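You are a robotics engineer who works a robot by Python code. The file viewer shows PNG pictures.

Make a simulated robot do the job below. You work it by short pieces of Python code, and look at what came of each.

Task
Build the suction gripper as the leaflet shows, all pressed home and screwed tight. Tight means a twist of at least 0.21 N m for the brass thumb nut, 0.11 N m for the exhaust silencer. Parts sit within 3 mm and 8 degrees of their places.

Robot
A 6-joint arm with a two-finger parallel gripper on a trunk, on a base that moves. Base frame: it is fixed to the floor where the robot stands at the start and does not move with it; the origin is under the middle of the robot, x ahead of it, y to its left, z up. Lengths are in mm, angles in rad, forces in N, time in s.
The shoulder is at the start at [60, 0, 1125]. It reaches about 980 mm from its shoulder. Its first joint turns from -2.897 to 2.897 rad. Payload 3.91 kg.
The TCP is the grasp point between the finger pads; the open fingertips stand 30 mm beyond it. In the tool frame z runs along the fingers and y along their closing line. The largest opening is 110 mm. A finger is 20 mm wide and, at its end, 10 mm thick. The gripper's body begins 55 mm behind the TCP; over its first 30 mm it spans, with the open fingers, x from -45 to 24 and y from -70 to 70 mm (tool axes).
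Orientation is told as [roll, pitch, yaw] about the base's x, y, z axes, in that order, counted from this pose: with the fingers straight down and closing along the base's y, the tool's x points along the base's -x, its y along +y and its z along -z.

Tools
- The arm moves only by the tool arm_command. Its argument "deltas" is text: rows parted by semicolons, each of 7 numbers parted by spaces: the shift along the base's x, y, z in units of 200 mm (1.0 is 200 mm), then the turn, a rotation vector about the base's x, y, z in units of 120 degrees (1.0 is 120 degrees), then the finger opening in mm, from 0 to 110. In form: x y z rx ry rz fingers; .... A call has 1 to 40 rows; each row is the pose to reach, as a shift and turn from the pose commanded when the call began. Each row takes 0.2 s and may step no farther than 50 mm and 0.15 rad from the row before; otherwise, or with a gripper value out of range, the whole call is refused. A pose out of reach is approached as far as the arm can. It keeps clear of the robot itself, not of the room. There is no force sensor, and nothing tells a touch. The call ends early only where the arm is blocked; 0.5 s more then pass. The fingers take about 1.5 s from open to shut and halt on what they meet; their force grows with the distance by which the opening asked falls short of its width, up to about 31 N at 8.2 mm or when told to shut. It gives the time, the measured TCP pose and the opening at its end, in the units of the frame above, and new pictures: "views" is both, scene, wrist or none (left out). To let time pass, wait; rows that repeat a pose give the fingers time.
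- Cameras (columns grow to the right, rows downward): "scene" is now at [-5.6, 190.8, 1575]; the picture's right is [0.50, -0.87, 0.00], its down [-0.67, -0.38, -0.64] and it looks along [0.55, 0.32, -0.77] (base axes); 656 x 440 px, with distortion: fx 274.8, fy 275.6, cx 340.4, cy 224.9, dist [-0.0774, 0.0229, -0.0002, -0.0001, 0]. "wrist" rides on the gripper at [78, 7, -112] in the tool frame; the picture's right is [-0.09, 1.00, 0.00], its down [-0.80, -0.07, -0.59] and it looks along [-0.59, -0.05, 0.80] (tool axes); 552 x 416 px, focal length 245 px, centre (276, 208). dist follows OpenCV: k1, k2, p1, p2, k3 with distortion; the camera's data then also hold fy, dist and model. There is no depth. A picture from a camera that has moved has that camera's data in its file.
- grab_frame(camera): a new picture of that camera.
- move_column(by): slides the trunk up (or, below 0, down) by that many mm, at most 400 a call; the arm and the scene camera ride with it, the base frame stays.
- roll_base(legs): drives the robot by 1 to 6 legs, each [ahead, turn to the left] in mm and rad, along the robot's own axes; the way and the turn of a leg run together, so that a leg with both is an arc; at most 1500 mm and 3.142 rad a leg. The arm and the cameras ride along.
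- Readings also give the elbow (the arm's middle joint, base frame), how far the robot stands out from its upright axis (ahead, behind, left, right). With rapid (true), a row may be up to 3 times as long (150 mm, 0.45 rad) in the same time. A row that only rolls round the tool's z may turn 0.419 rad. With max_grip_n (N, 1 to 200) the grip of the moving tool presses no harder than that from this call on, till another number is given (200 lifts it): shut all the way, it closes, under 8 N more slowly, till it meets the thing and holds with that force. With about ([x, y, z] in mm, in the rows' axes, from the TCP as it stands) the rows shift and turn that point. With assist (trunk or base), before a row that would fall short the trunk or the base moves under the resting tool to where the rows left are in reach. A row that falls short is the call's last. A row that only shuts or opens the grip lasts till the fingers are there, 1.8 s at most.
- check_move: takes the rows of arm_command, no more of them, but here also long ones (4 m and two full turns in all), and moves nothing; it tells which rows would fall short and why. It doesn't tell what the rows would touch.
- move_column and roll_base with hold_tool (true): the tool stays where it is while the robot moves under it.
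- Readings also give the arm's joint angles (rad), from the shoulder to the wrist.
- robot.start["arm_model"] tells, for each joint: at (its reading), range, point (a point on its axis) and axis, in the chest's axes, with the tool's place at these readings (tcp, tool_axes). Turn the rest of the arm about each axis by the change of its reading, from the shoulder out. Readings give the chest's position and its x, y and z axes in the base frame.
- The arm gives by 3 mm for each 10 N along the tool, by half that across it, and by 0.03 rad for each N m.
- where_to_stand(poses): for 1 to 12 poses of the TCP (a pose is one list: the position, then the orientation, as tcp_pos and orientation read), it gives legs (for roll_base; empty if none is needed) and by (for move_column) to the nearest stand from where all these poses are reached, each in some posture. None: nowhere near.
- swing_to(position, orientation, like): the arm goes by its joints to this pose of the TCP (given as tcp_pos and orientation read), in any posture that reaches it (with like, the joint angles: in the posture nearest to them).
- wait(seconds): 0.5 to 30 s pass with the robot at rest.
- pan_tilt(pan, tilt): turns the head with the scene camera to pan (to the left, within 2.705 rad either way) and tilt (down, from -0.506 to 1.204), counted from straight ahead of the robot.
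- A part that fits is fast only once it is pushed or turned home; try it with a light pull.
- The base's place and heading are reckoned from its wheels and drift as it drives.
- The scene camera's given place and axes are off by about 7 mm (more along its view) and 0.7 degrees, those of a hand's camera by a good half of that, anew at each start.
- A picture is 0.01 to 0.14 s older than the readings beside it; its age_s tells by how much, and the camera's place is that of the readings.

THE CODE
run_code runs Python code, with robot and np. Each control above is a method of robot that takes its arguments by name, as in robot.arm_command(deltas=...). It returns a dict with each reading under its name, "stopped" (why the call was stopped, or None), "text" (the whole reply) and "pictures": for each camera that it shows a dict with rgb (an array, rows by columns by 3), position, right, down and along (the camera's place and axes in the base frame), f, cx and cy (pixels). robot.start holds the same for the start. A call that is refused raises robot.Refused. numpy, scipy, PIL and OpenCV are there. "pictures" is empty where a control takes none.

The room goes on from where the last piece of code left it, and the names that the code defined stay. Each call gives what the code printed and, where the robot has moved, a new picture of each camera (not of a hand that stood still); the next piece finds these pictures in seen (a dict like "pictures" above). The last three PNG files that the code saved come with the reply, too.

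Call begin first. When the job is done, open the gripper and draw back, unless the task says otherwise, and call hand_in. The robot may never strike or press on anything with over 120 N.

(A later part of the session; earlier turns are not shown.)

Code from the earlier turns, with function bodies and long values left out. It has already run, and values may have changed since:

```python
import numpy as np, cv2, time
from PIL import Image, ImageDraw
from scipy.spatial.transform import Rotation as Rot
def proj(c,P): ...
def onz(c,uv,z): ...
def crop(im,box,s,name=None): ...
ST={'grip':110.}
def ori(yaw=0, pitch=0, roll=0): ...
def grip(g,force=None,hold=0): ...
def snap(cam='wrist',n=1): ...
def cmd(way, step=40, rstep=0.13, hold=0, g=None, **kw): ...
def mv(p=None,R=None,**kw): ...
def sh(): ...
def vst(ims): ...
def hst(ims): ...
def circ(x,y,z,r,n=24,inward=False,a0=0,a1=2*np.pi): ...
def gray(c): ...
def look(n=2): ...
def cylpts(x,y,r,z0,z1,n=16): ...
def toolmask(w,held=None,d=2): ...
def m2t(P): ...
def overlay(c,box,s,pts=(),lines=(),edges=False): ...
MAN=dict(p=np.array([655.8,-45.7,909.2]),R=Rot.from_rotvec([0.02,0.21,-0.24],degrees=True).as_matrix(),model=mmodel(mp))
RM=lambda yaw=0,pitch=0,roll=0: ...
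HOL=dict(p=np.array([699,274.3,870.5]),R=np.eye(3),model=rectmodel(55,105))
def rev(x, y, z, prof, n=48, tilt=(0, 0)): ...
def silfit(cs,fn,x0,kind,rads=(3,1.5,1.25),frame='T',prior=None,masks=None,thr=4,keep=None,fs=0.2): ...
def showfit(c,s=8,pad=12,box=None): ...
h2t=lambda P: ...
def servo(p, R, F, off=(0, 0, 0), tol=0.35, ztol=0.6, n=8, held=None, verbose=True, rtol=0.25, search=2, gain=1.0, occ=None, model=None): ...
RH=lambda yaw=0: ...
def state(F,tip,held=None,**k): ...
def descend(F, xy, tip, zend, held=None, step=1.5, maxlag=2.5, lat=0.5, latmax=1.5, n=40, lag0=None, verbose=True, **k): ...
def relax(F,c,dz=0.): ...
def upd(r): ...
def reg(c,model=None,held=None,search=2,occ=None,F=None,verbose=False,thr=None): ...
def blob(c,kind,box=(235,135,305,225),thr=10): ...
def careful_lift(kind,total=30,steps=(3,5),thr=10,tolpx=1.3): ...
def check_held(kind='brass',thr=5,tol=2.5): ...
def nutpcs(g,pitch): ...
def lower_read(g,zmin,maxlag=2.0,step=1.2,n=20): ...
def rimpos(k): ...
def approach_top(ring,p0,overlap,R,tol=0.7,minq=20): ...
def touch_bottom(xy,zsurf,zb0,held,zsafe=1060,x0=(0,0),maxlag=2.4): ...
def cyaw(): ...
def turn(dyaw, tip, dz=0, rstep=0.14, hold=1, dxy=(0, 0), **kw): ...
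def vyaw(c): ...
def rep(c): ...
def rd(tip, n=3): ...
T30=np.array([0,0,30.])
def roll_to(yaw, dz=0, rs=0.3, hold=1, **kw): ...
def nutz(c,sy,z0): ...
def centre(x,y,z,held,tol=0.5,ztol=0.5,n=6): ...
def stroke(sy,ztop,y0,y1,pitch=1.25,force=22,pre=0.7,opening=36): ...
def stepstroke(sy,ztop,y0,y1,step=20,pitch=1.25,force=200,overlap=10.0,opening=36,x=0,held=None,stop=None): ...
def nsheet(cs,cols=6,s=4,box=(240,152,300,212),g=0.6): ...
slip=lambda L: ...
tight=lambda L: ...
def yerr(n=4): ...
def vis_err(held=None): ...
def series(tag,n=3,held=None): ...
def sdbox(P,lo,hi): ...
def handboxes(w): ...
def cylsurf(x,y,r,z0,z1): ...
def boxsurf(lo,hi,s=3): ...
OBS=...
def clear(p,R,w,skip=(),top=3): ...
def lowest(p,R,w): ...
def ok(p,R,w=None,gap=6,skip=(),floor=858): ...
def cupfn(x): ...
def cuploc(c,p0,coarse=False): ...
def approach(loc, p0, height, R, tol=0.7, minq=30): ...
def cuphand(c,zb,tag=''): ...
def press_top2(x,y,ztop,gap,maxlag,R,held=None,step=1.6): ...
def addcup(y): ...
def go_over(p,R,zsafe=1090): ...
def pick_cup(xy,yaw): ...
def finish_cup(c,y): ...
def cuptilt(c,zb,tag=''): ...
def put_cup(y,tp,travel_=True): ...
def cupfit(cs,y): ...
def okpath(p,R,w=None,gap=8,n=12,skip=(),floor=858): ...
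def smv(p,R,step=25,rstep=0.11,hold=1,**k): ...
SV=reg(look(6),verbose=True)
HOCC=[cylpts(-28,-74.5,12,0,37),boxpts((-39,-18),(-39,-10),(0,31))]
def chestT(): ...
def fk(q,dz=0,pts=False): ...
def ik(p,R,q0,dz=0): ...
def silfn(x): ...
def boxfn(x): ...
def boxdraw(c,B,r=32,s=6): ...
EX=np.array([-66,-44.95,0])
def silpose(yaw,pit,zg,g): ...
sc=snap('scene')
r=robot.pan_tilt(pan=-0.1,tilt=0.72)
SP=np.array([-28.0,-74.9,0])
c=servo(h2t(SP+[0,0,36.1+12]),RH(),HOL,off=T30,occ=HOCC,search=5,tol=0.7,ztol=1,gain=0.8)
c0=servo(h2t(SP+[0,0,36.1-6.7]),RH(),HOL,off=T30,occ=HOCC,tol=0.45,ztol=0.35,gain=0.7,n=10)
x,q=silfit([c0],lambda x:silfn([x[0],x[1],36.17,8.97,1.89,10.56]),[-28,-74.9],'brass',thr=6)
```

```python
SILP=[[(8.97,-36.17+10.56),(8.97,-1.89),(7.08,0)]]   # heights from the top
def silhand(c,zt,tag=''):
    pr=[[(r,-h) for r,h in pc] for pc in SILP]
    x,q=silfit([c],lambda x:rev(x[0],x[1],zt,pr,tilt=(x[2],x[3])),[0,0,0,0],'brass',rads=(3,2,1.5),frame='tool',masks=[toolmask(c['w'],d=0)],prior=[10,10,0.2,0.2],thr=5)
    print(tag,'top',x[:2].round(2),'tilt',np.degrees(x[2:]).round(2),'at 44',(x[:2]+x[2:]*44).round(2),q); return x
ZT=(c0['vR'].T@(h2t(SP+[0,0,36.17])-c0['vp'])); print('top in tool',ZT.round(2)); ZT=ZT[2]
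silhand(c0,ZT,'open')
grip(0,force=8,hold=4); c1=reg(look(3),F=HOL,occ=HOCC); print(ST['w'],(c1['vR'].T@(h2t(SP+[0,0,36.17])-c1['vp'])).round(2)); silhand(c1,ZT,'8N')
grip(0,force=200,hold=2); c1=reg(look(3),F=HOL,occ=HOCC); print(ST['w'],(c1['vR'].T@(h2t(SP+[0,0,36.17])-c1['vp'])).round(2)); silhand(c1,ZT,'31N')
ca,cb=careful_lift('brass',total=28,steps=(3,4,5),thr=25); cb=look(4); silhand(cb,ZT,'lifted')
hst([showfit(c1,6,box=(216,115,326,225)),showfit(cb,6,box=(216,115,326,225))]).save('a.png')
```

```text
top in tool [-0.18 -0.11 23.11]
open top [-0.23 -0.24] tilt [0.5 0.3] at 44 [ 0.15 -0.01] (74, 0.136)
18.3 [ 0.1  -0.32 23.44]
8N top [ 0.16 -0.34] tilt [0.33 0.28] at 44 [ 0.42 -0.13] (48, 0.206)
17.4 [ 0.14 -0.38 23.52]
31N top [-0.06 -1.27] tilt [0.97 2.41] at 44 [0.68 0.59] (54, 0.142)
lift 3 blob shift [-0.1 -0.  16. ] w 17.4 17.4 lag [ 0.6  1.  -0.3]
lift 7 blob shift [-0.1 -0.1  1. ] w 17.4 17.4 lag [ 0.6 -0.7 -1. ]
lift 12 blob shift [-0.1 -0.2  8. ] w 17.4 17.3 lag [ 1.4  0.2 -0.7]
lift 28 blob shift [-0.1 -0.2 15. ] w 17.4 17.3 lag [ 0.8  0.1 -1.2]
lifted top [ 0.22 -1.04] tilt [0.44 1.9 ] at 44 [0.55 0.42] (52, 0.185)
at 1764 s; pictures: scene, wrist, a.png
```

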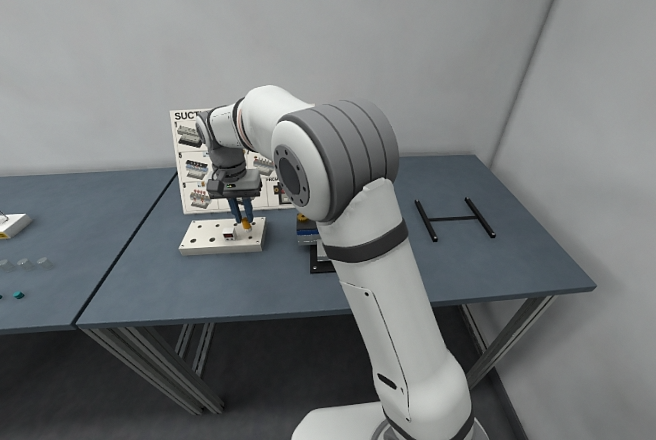

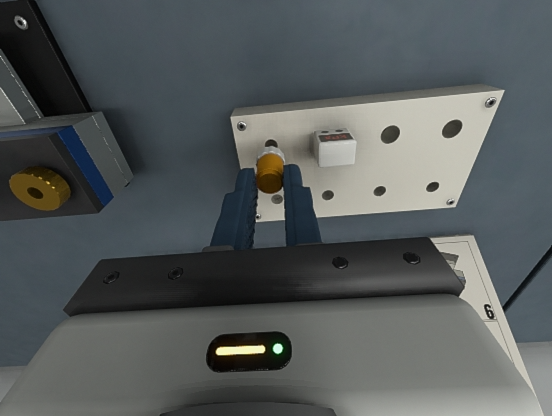

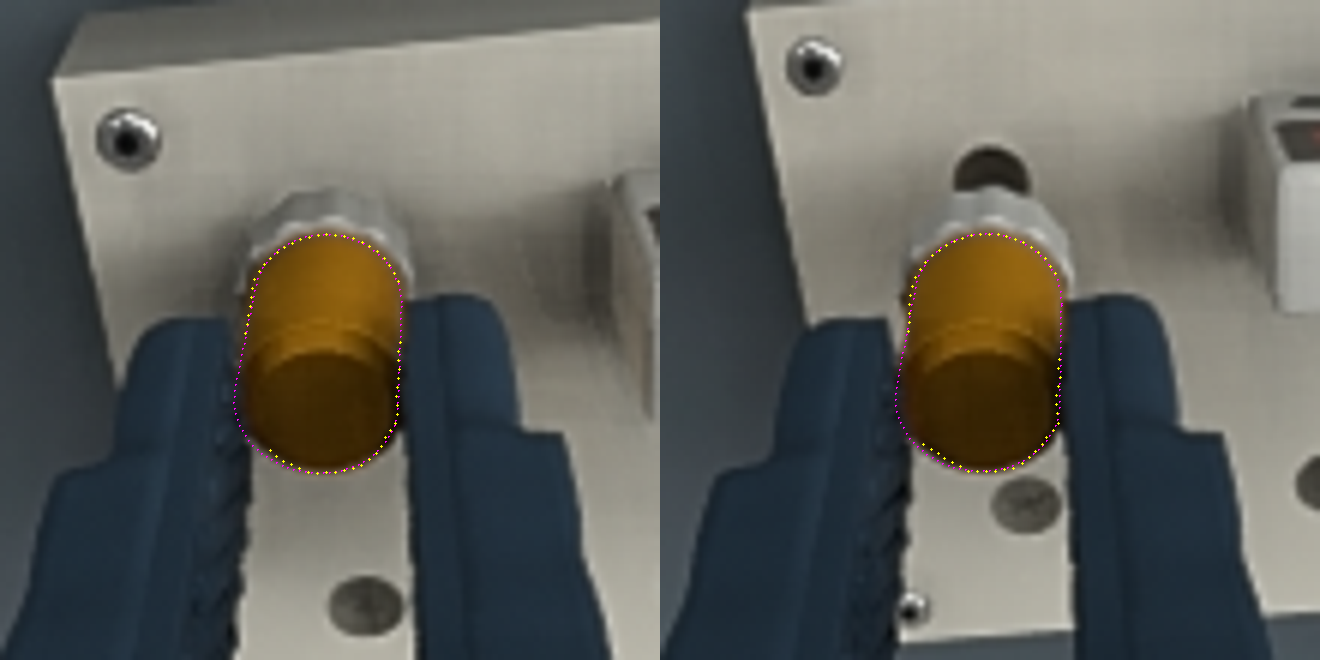

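```python
OBS.pop('sil'); SILH=[cylpts(0,0,11.5,22,61),cylpts(0,0,6,60,72)]; HOCC=[HOCC[1]]
sho=np.array([0.15,-0.3,23.5+36.17])    # shoulder centre in the tool
c=state(HOL,sho,SILH,occ=HOCC); print(c['tip'].round(2))
mv(ST['cp']+HOL['R']@[0-c['tip'][0],-68-c['tip'][1],0],step=10,hold=1); mv(ST['cp']+HOL['R']@[0,0,17-c['tip'][2]],step=6,hold=2)
c=descend(HOL,(0,-68),sho,2,SILH,maxlag=1.9,step=1.1,lat=0,occ=HOCC); LS=c['tip'][2]; relax(HOL,c,20); cb=look(4); silhand(cb,23.5)
hst([crop(c,(216,115,326,225),6),showfit(cb,6,box=(216,115,326,225))]).save('a.png')
```

```text
[-27.85 -75.02  26.78]
  tip [ -0.29 -69.38  17.58] give [0. 0. 0.] w 17.3 119
  tip [ -0.13 -69.15  15.98] give [ 0.16  0.22 -0.5 ] w 17.3 119
  tip [  0.18 -67.99  15.65] give [0.48 1.38 0.27] w 17.3 119
  tip [  0.33 -68.44  13.48] give [ 0.62  0.94 -0.8 ] w 17.3 118
  tip [  0.65 -68.77  13.36] give [0.94 0.61 0.19] w 17.3 119
  tip [ -0.26 -68.52  12.01] give [ 0.03  0.85 -0.07] w 17.3 118
  tip [ -0.07 -68.47  11.8 ] give [0.22 0.9  0.82] w 17.3 118
  tip [  0.36 -67.83   9.65] give [ 0.65  1.54 -0.23] w 17.3 118
  tip [  0.07 -67.81   9.19] give [0.36 1.57 0.41] w 17.3 118
  tip [ -0.24 -67.79   8.08] give [0.05 1.58 0.4 ] w 17.3 118
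  tip [  0.11 -67.77   5.97] give [ 0.4   1.6  -0.61] w 17.3 117
  tip [  0.19 -67.75   5.94] give [0.48 1.63 0.46] w 17.3 117
  tip [  0.24 -67.67   5.9 ] give [0.53 1.7  1.52] w 17.3 117
  tip [  0.27 -67.76   5.86] give [0.56 1.62 2.46] w 17.3 117
descend contact tip [  0.27 -67.76   5.86] give [0.56 1.62 2.46]
 top [ 0.4  -0.35] tilt [-0.46  0.53] at 44 [0.04 0.06] (48, 0.152)
at 1777 s; pictures: scene, wrist, a.png
```

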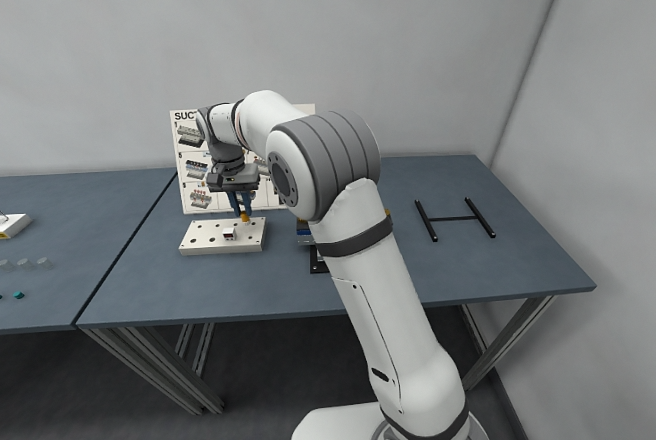

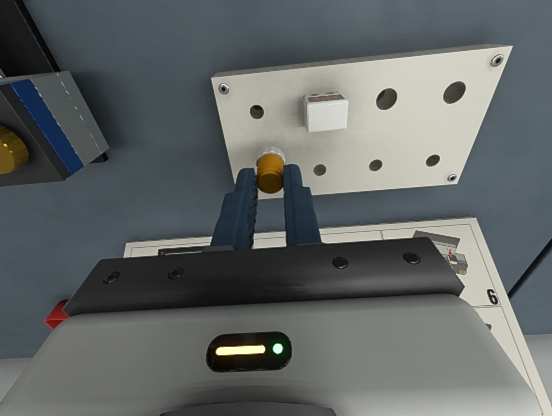

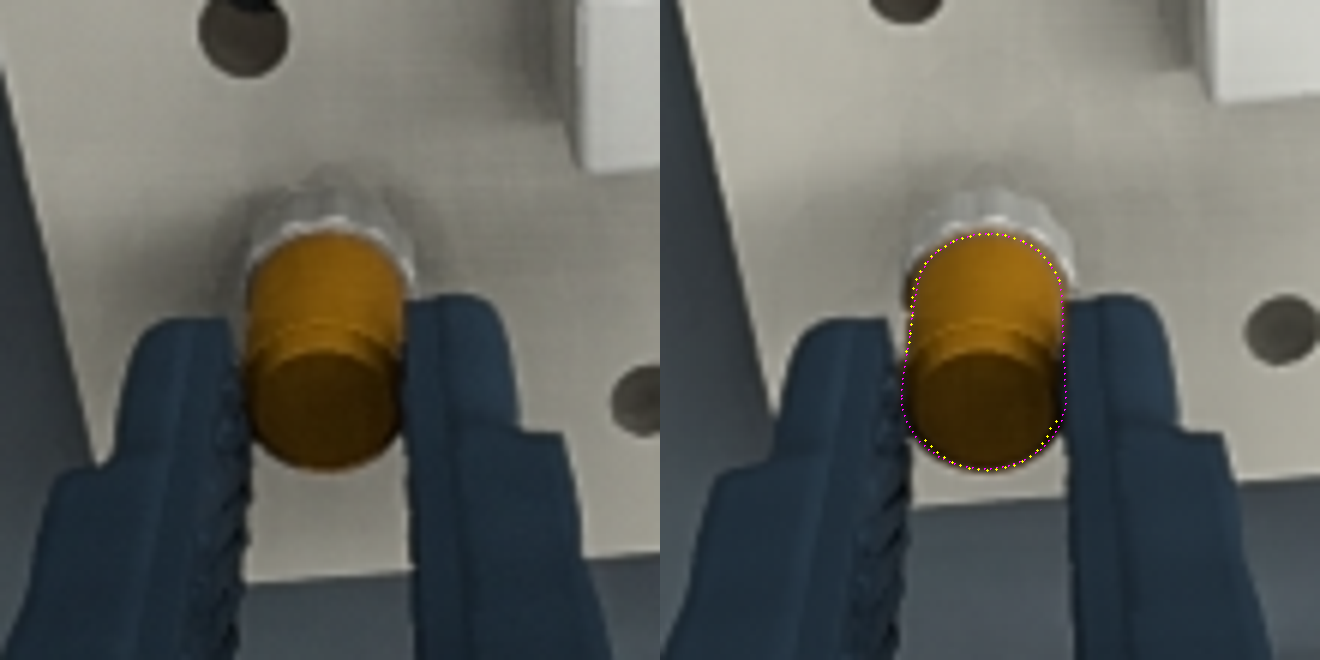

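```python
tips=np.array([0.15,-0.2,23.5+36.17+5.9])
go_over(m2t(EX),RM(),zsafe=1110)
c=state(MAN,tips,SILH,search=6); print(c['tip'].round(1),c['fit'],c['dx'].round(2))
P=m2t(EX+[0,0,18])-RM()@tips; smv(P+(ST['cp']-c['vp']),RM(),step=20,hold=2)
c=servo(m2t(EX+[0,0,16]),RM(),MAN,off=tips,held=SILH,tol=0.8,ztol=1.5,gain=0.8,search=4); assert np.linalg.norm(c['err'])<2.5
cA=reg(look(4),held=SILH); silhand(cA,23.5)
overlay(cA,(196,95,346,225),6,pts=[m2t(circ(EX[0],EX[1],-16,5.2,24)[0])]).save('a.png'); print(clear(c['vp'],c['vR'],18))
```

```text
[-64.6 -44.2 134.6] (151, 0.113) [ 0.96  0.74  0.11 -0.   -0.    0.  ]
servo 1 e [-0.18  0.23 -0.12] ang 0.24 (139, 0.137)
 top [-0.3 -0.5] tilt [1.57 0.57] at 44 [ 0.9  -0.07] (47, 0.163)
[(30.8, 'cup-18', 'finL'), (30.8, 'cup-54', 'finR'), (32.4, 'cup-54', 'tipR')]
at 1783 s; pictures: scene, wrist, a.png
```

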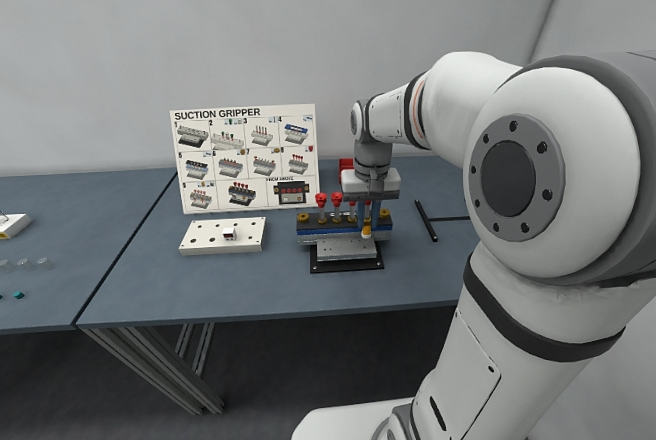

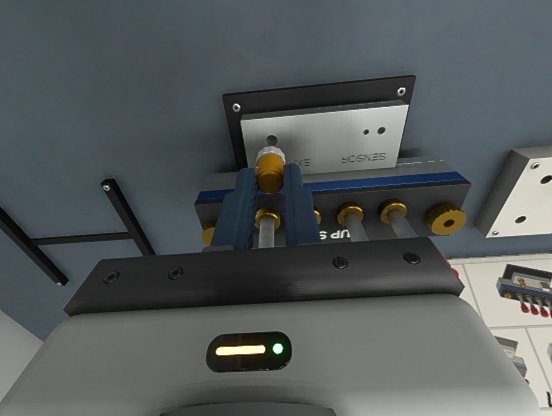

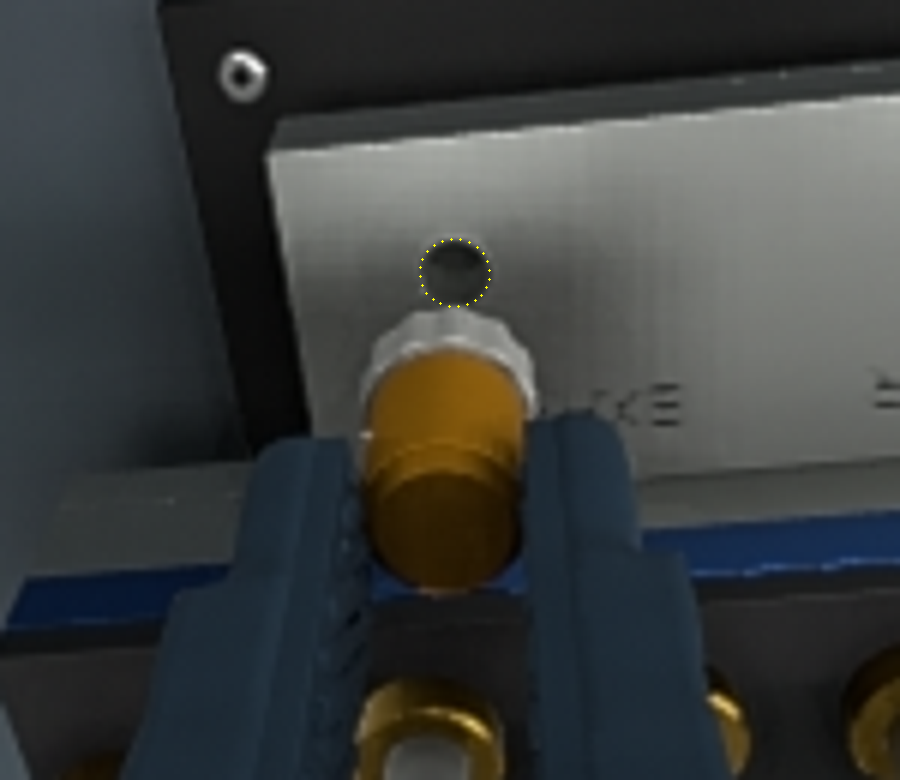

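```python
mv(ST['cp']+MAN['R']@[0,0,-24],step=8,hold=2)
c=servo(m2t(EX+[0,0,-9]),RM(),MAN,off=tips,held=SILH,tol=0.7,ztol=1,gain=0.8); assert np.linalg.norm(c['err'])<2
c=servo(m2t(EX+[0,0,-13.3]),RM(),MAN,off=tips,held=SILH,tol=0.3,ztol=0.8,gain=0.7,n=10); assert np.hypot(*c['err'][:2])<0.8
c=descend(MAN,EX,tips,-19.5,SILH,maxlag=2.1,step=0.9,lat=0.3,latmax=1.0); lag0=c['lag0'].copy(); print(lag0,clear(c['vp'],c['vR'],18)); silhand(c,23.5)
sc=snap('scene',3); u=proj(sc,c['vp'][None])[0].round().astype(int)
hst([crop(c,(206,115,336,225),6),crop(sc,(u[0]-60,u[1]-60,u[0]+50,u[1]+50),6)]).save('a.png'); print(ST['r']["joints allow a turn about the tool's z of"])
```

```text
servo 1 e [-0.45 -0.45 -0.63] ang 0.19 (121, 0.123)
servo 10 e [ 0.01 -0.31  0.13] ang 0.21 (119, 0.135)
  tip [-66.02 -44.64 -13.42] give [0. 0. 0.] w 17.3 119
  tip [-66.02 -44.64 -13.43] give [-0.01  0.09  0.89] w 17.3 119
  tip [-65.8  -45.6  -14.92] give [ 0.2  -0.77  0.3 ] w 17.3 119
  tip [-65.58 -45.53 -16.19] give [ 0.48 -0.9  -0.07] w 17.3 119
  tip [-65.92 -45.29 -16.19] give [ 0.27 -0.84  0.83] w 17.3 119
  tip [-66.21 -45.21 -17.86] give [ 0.   -0.86  0.06] w 17.3 118
  tip [-66.2  -45.2  -17.88] give [-0.05 -0.93  0.95] w 17.3 118
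  tip [-66.2  -45.17 -17.85] give [-0.11 -0.98  1.87] w 17.3 118
  tip [-66.28 -45.17 -17.76] give [-0.25 -1.03  2.79] w 17.3 118
descend contact tip [-66.28 -45.17 -17.76] give [-0.25 -1.03  2.79]
[0.163 0.25  0.192] [(3.0, 'cup18', 'body'), (3.1, 'cup-18', 'body'), (3.3, 'cup-54', 'body')]
 top [-0.78 -1.01] tilt [2.67 2.24] at 44 [1.27 0.71] (54, 0.168)
[2.793, -2.967]
at 1797 s; pictures: scene, wrist, a.png
```

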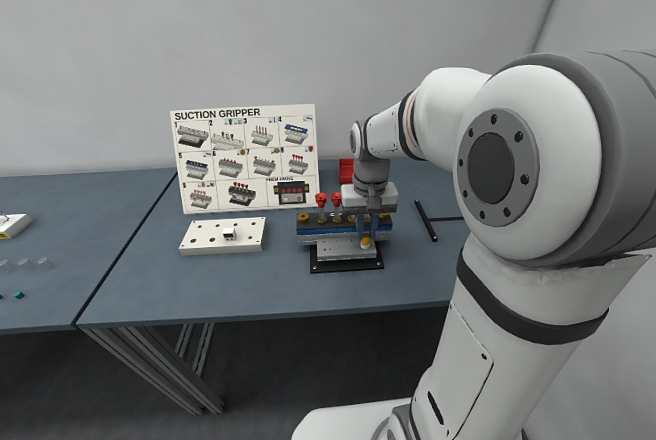

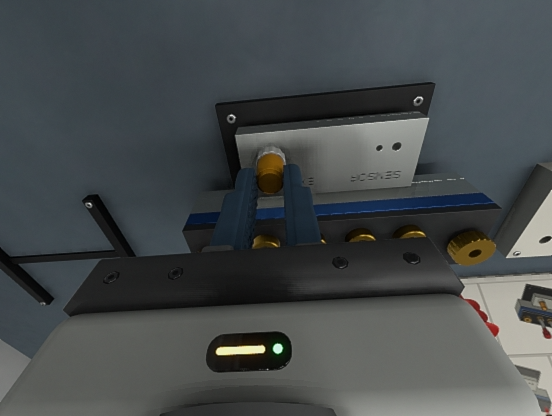

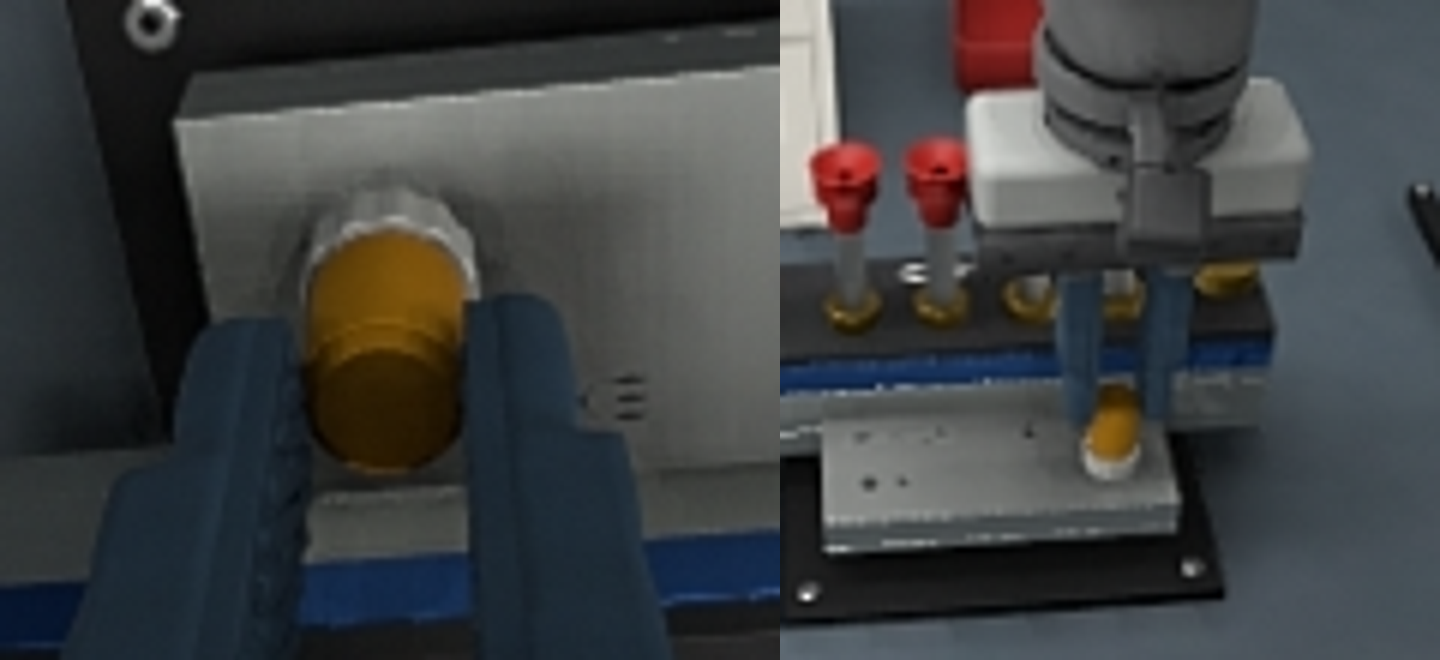

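```python
mv(ST['cp']+MAN['R']@[0,-0.6,0.6],hold=1); SC=[]
for i in range(7):
    turn(-20,tips,hold=1,rstep=0.09); c=state(MAN,tips,SILH); rep(c); SC.append(c)
    if abs(vyaw(c)-cyaw())>1.0 or c['tip'][2]<-19.3: print('stop'); break
vst([hst([crop(c,(120,40,420,260),1.6) for c in SC[1:4]]),hst([crop(c,(120,40,420,260),1.6) for c in SC[4:]] or [crop(c,(120,40,420,260),1.6)])]).save('a.png')
```

```text
yaw cmd -20.0 vis -19.7 tip [-66.23 -45.13 -17.97] give [-0.2  -0.4   1.98] w 17.3 (114, 0.061)
yaw cmd -40.0 vis -39.9 tip [-66.35 -45.06 -17.75] give [-0.33 -0.33  2.2 ] w 17.3 (108, 0.047)
yaw cmd -60.0 vis -60.0 tip [-66.23 -44.86 -17.64] give [-0.2  -0.12  2.31] w 17.3 (69, 0.086)
yaw cmd -80.0 vis -79.7 tip [-66.11 -45.   -18.4 ] give [-0.08 -0.27  1.55] w 17.3 (55, 0.15)
yaw cmd -100.0 vis -99.5 tip [-65.94 -44.87 -17.87] give [ 0.09 -0.14  2.08] w 17.3 (69, 0.079)
yaw cmd -120.0 vis -119.9 tip [-66.09 -44.83 -18.08] give [-0.06 -0.1   1.87] w 17.3 (87, 0.044)
yaw cmd -140.0 vis -139.9 tip [-66.42 -44.68 -18.63] give [-0.4   0.06  1.33] w 17.3 (47, 0.03)
at 1806 s; pictures: scene, wrist, a.png
```

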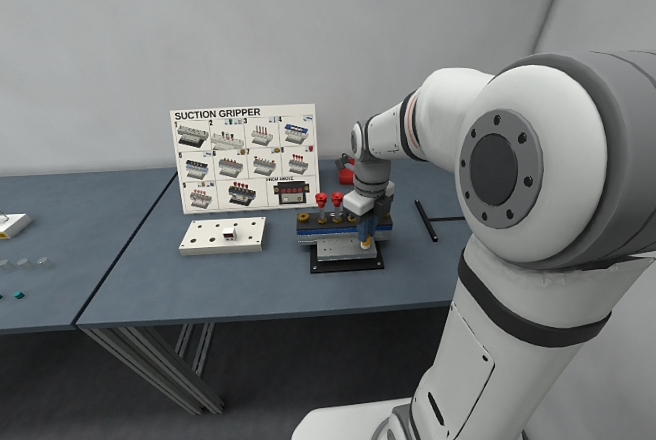

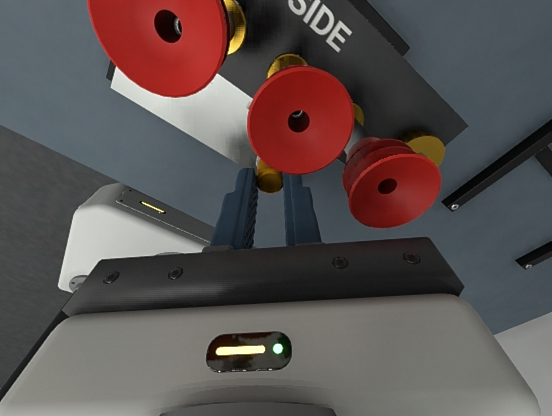

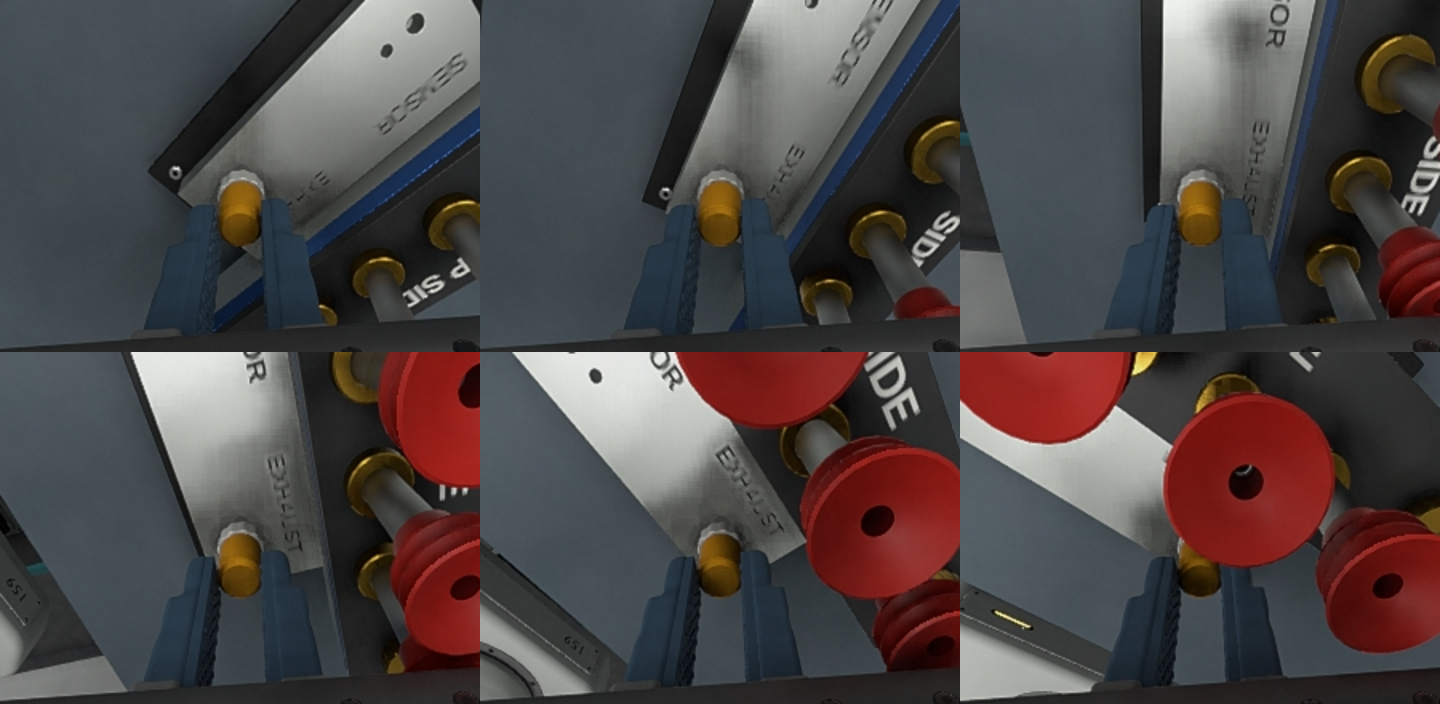

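```python
ca=look(2); f=lambda k:blob(k,'red',(240,55,360,135),thr=40)
for dz in (1.8,1.5,1.2):
    mv(ST['cp']+MAN['R']@[0,0,dz],step=2,hold=2); c=state(MAN,tips,SILH); rep(c); print((f(c)-f(ca)).round(2))
d=np.abs(gray(c)-gray(ca)); hst([crop(c,(150,40,450,240),2.5),Image.fromarray(np.clip(d*6,0,255).astype(np.uint8)).crop((150,40,450,240)).resize((750,500)).convert('RGB')]).save('a.png')
```

```text
yaw cmd -140.0 vis -139.9 tip [-66.38 -44.65 -18.63] give [-0.35  0.08 -0.48] w 17.3 (47, 0.026)
[-0.39 -0.1  32.  ]
yaw cmd -140.0 vis -140.0 tip [-66.39 -44.66 -18.63] give [-0.37  0.07 -1.98] w 17.3 (47, 0.033)
[-0.43  0.02 -6.  ]
yaw cmd -140.0 vis -140.0 tip [-66.41 -44.69 -18.62] give [-0.38  0.04 -3.17] w 17.3 (47, 0.031)
[ -0.44   0.3  -92.  ]
at 1808 s; pictures: scene, wrist, a.png
```

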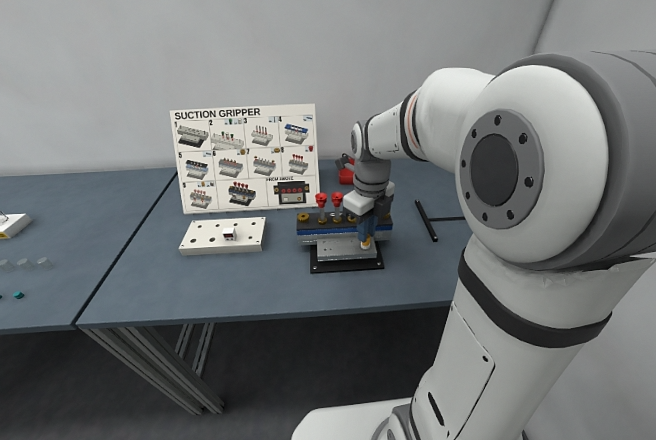

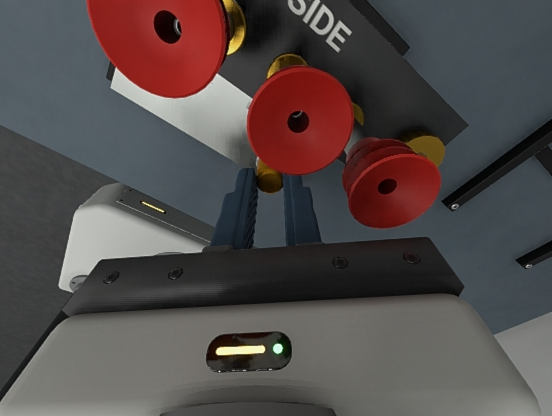

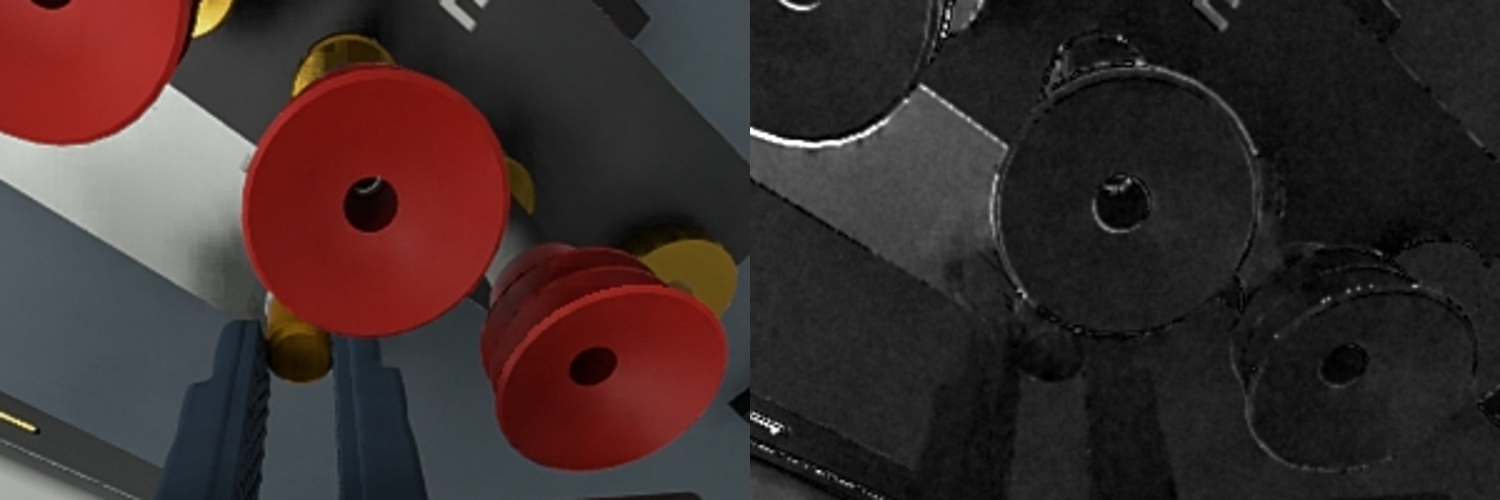

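```python
mv(ST['cp']+MAN['R']@[0,0,-2],step=2,hold=1); grip(28,hold=1); mv(ST['cp']+MAN['R']@[0,0,30],step=10,hold=0); roll_to(15,rs=0.2)
OBS['sil']=m2t(cylsurf(EX[0],EX[1],9,-6,24)); PIT=30; GS=np.array([0,0,22.])
SILO=[cylpts(EX[0],EX[1],11.5,-16,26)]; OCC2=MAN['occ']+SILO
P=silpose(15,PIT,17+35,GS); smv(*P,hold=1); sh(); print(ST['q'])
P=silpose(15,PIT,17+22,GS); smv(*P,hold=2,gap=3)
def sstate(): 
    c=state(MAN,GS,None,occ=OCC2,search=3); return c
def siltop(c,z0):
    fn=lambda x:[m2t(p) for p in rev(EX[0]+x[1],EX[1]+x[2],x[0],SILP)]
    x,q=silfit([c],fn,[z0,0,0],'brass',rads=(3,1.5,1.25),prior=[10,0.15,0.3],thr=6); return x,q
c=sstate(); print(c['tip'].round(2),c['lag'].round(2),c['fit'],siltop(c,23.7))
showfit(c,6,box=(206,95,336,225)).save('a.png')
```

```text
t 1814.6 p [579.5 -93.1 983.5] ypr [14.93 29.85  0.  ] w 28.1 err [ 0.23  0.06  0.46 -0.06 -0.07  0.17]
[-0.01  -0.23   0.     2.299  0.218  0.576 -0.393]
[-65.35 -45.41  40.57] [ 0.65 -0.46  1.57] (131, 0.146) (array([25.472, -2.01 , -0.132]), (84, 0.104))
at 1815 s; pictures: scene, wrist, a.png
```

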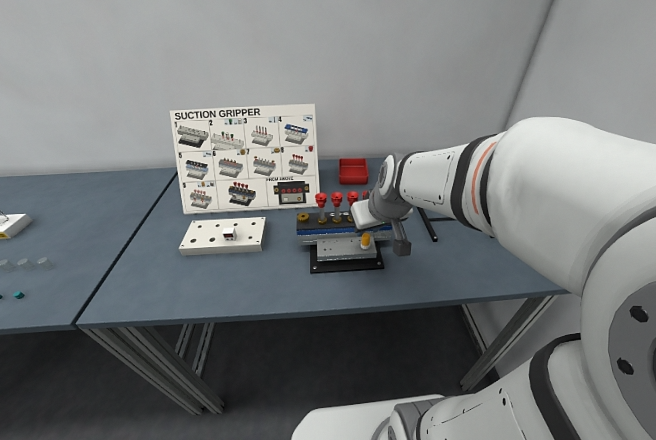

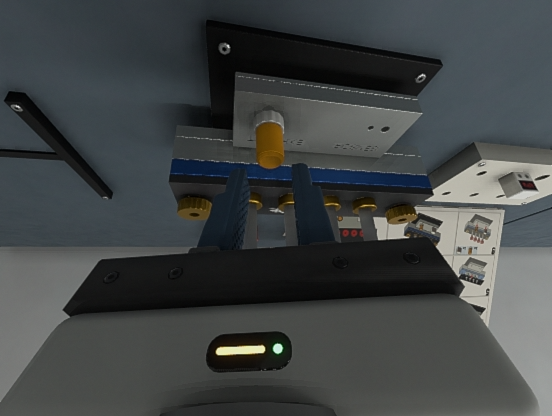

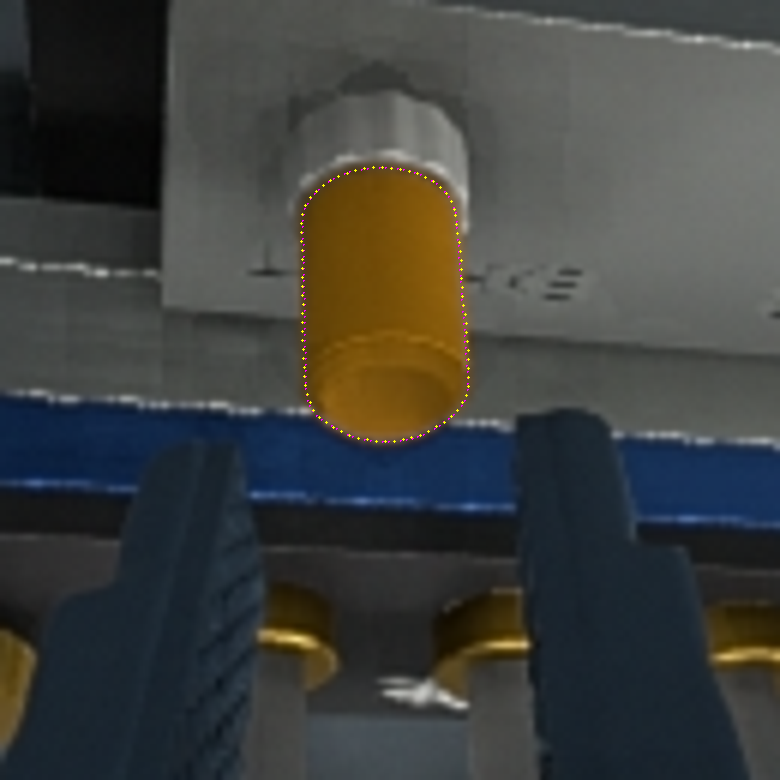

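```python
def siltop(c,z0):
    x,q=silfit([c],lambda x:[m2t(p) for p in rev(EX[0],EX[1],x[0],SILP)],[z0],'brass',rads=(3,1.5,1.25),thr=6); return x[0],q
print(siltop(c,23.7))
SS={'yaw':15.,'zg':39.}; CORY=np.array([-25,15,55.]); COR=np.zeros((3,3))
def spose(yaw,zg):
    p,R=silpose(yaw,PIT,zg,GS); return p-MAN['R']@np.array([np.interp(yaw,CORY,COR[:,k]) for k in range(3)]),R
def arc(y1,zg=None,dstep=6.7,hold=1,**kw):
    y0=SS['yaw']; z0=SS['zg']; zg=z0 if zg is None else zg; n=max(1,int(np.ceil(abs(y1-y0)/dstep-1e-6)),int(np.ceil(abs(zg-z0)/6)))
    assert -26<=y1<=56
    way=[spose(y0+(y1-y0)*i/n,z0+(zg-z0)*i/n) for i in range(1,n+1)]
    r=cmd(way,rstep=0.14,hold=hold,**kw); SS['yaw']=y1; SS['zg']=zg
    assert not r.get('stopped') and 'short' not in r['text']; return r
print([ (y,clear(*silpose(y,PIT,13,GS),28,skip=('sil',),top=1)) for y in (-25,-20,15,50,55)])
arc(15,16.5); LG=[]; ims=[]
for y in (35,55,35,15,-5,-25,15,55,15,-25,15):
    arc(y); c=sstate(); e=c['tip']-(EX+[0,0,SS['zg']]); LG.append(np.r_[y,e]); print(y,e.round(2),c['fit'],np.round(siltop(c,23.7)[0],2),ST['q'][4:6])
    if len(ims)<6: ims.append(crop(c,(186,95,356,255),2.8))
    assert np.hypot(*e[:2])<3.2
vst([hst(ims[:3]),hst(ims[3:])]).save('a.png')
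```

```text
(np.float64(23.93807446449289), (83, 0.322))
[(-25, [(12.5, 'cup18', 'body')]), (-20, [(16.5, 'cover', 'tipL')]), (15, [(17.1, 'deck', 'tipL')]), (50, [(10.1, 'cover', 'tipR')]), (55, [(9.6, 'cover', 'tipR')])]
35 [ 0.88 -0.18  1.22] (132, 0.059) 23.9 [0.585 0.632]
55 [-0.27 -1.37  0.6 ] (122, 0.064) 23.89 [0.656 0.833]
35 [ 0.44 -1.24  1.01] (132, 0.062) 23.99 [0.585 0.63 ]
15 [1.63 0.58 0.73] (130, 0.161) 23.97 [0.265 0.466]
-5 [-0.07  0.67  0.29] (125, 0.127) 23.88 [-0.274  0.469]
-25 [ 0.87 -0.29  0.11] (122, 0.082) 23.76 [-0.586  0.632]
15 [0.73 0.83 0.95] (130, 0.148) 24.01 [0.262 0.466]
55 [0.78 0.2  0.99] (123, 0.056) 23.92 [0.653 0.829]
15 [1.55 0.71 0.29] (132, 0.168) 23.95 [0.269 0.464]
-25 [ 0.6  -1.09  0.62] (123, 0.085) 23.74 [-0.586  0.634]
15 [ 0.02 -0.11  0.53] (130, 0.185) 24.0 [0.271 0.466]
at 1832 s; pictures: scene, wrist, a.png
```

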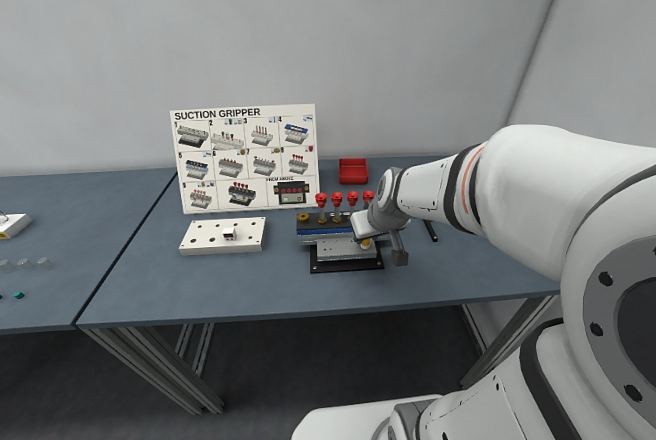

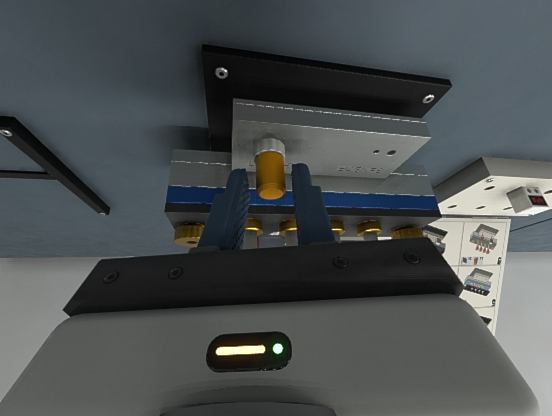

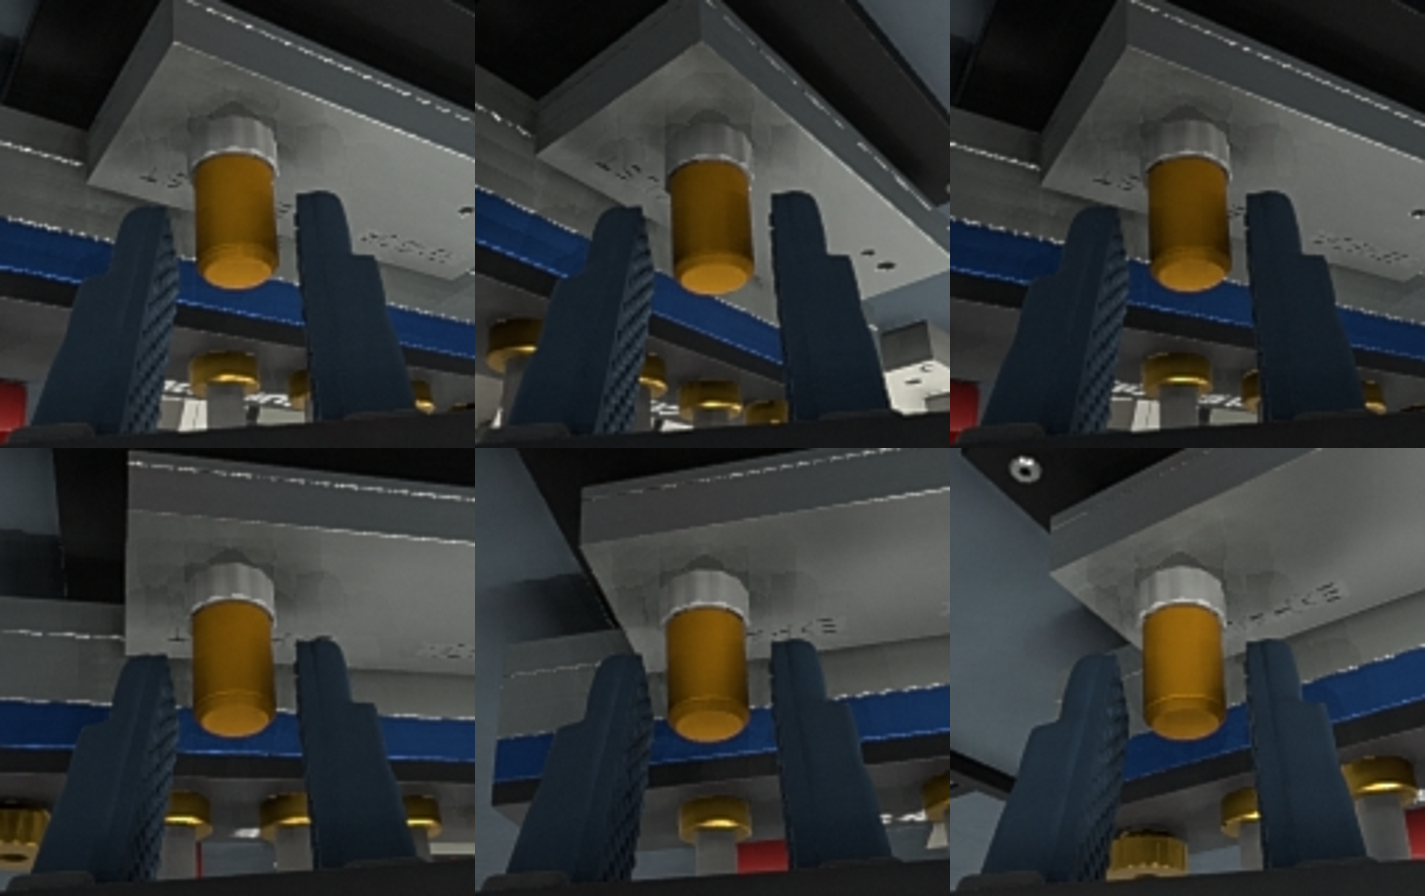

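```python
COR[:]=[0.65,-0.1,0.67]; GS=np.array([0,-0.35,22.])
def yawerr(c): return np.degrees(Rot.from_matrix(c['vR']@ST['cR'].T).as_rotvec()@MAN['R'][:,2])
HIST=[]
def sstroke(zt,force=15,pitch=1.1):
    arc(55,zt-7.5); grip(0,force=force,hold=1); w=ST['w']
    arc(-25,zt-7.5-pitch*80/360-0.3,hold=0); c=sstate(); z1,q=siltop(c,zt); ye=yawerr(c)
    grip(27,hold=0); HIST.append((z1,ye,c))
    print(len(HIST),'top %.2f'%z1,q,'yaw lag %.2f'%ye,'lag',c['lag'].round(1),'w',w,c['w']); return z1,c
zt=23.75; ims=[]
for i in range(4):
    zt,c=sstroke(zt); ims.append(crop(c,(236,120,306,210),5))
hst(ims).save('a.png')
```

```text
1 top 23.38 (42, 0.334) yaw lag -0.11 lag [ 0.5 -0.3  1.3] w 18.0 17.9
2 top 23.11 (40, 0.383) yaw lag 0.07 lag [ 1.  -0.6 -0.4] w 18.0 17.9
3 top 22.83 (43, 0.323) yaw lag 0.16 lag [ 0.3 -0.2  1. ] w 18.0 18.0
4 top 22.54 (41, 0.407) yaw lag 0.22 lag [-0.3  0.1  0.5] w 18.0 17.9
at 1861 s; pictures: scene, wrist, a.png
```

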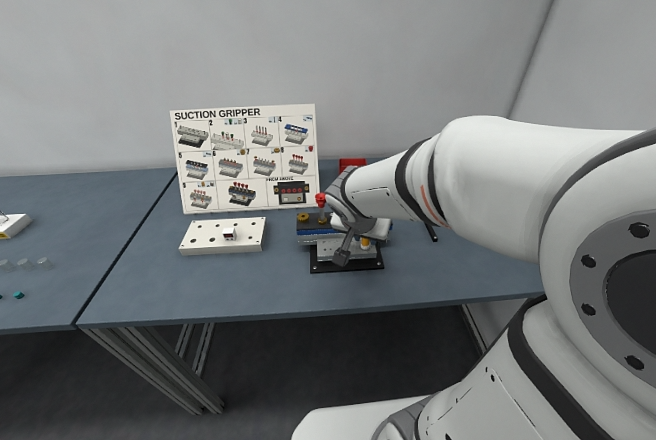

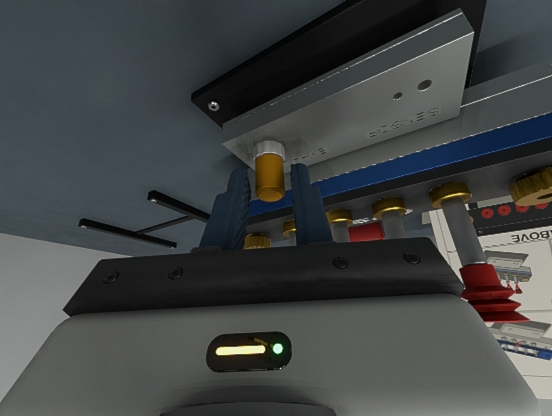

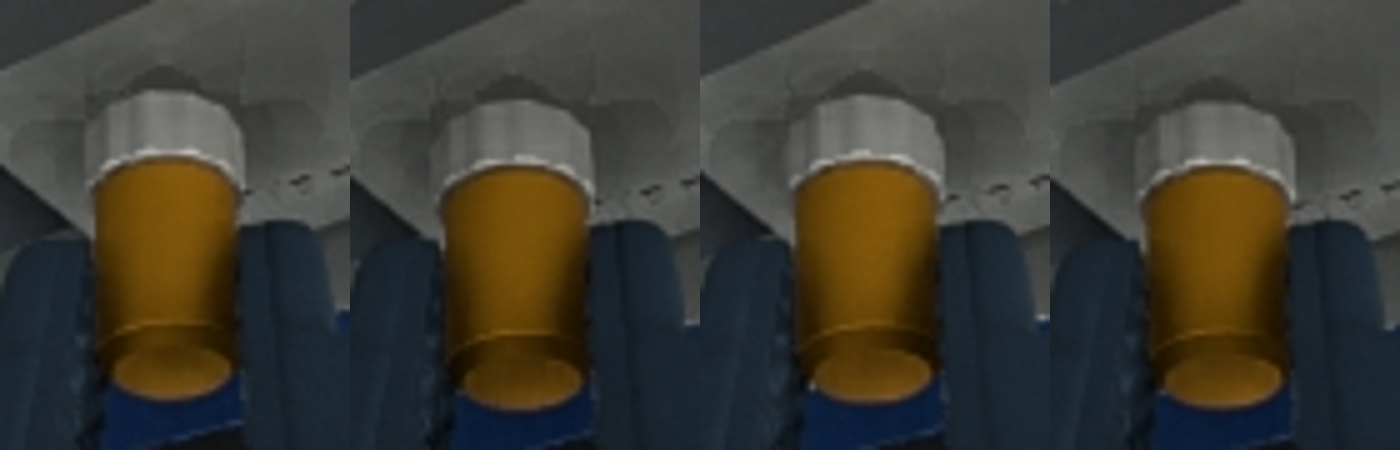

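```python
ims=[]
for i in range(12):
    z0=zt; zt,c=sstroke(zt,pitch=1.25); ims.append(crop(c,(236,120,306,210),3.5))
    if len(HIST)>6 and HIST[-3][0]-zt<0.2: break
vst([hst(ims[i:i+6]) for i in range(0,len(ims),6)]).save('a.png')
```

```text
5 top 22.28 (41, 0.35) yaw lag -0.07 lag [ 0.5 -0.2  1. ] w 17.9 17.7
6 top 21.99 (41, 0.346) yaw lag -0.07 lag [ 0.2 -0.1  1.1] w 17.6 17.6
7 top 21.71 (41, 0.337) yaw lag 0.08 lag [ 0.4 -0.2  1.2] w 17.9 18.0
8 top 21.43 (41, 0.364) yaw lag -0.24 lag [-0.3  0.1  0.2] w 17.9 17.9
9 top 21.10 (41, 0.41) yaw lag 0.14 lag [ 0.2 -0.1  0. ] w 17.8 17.9
10 top 20.81 (40, 0.331) yaw lag -0.02 lag [ 1.  -0.5 -0. ] w 17.7 17.7
11 top 20.62 (42, 0.351) yaw lag 0.23 lag [ 0.  -0.1 -0. ] w 18.0 18.0
12 top 20.33 (40, 0.358) yaw lag 0.17 lag [ 0.8 -0.3  0.1] w 17.6 18.1
13 top 20.29 (42, 0.356) yaw lag 0.04 lag [ 0.1 -0.1  0.5] w 17.8 17.9
14 top 20.30 (41, 0.349) yaw lag 0.44 lag [ 0.3 -0.3  0.5] w 18.0 18.0
at 1937 s; pictures: scene, wrist, a.png
```

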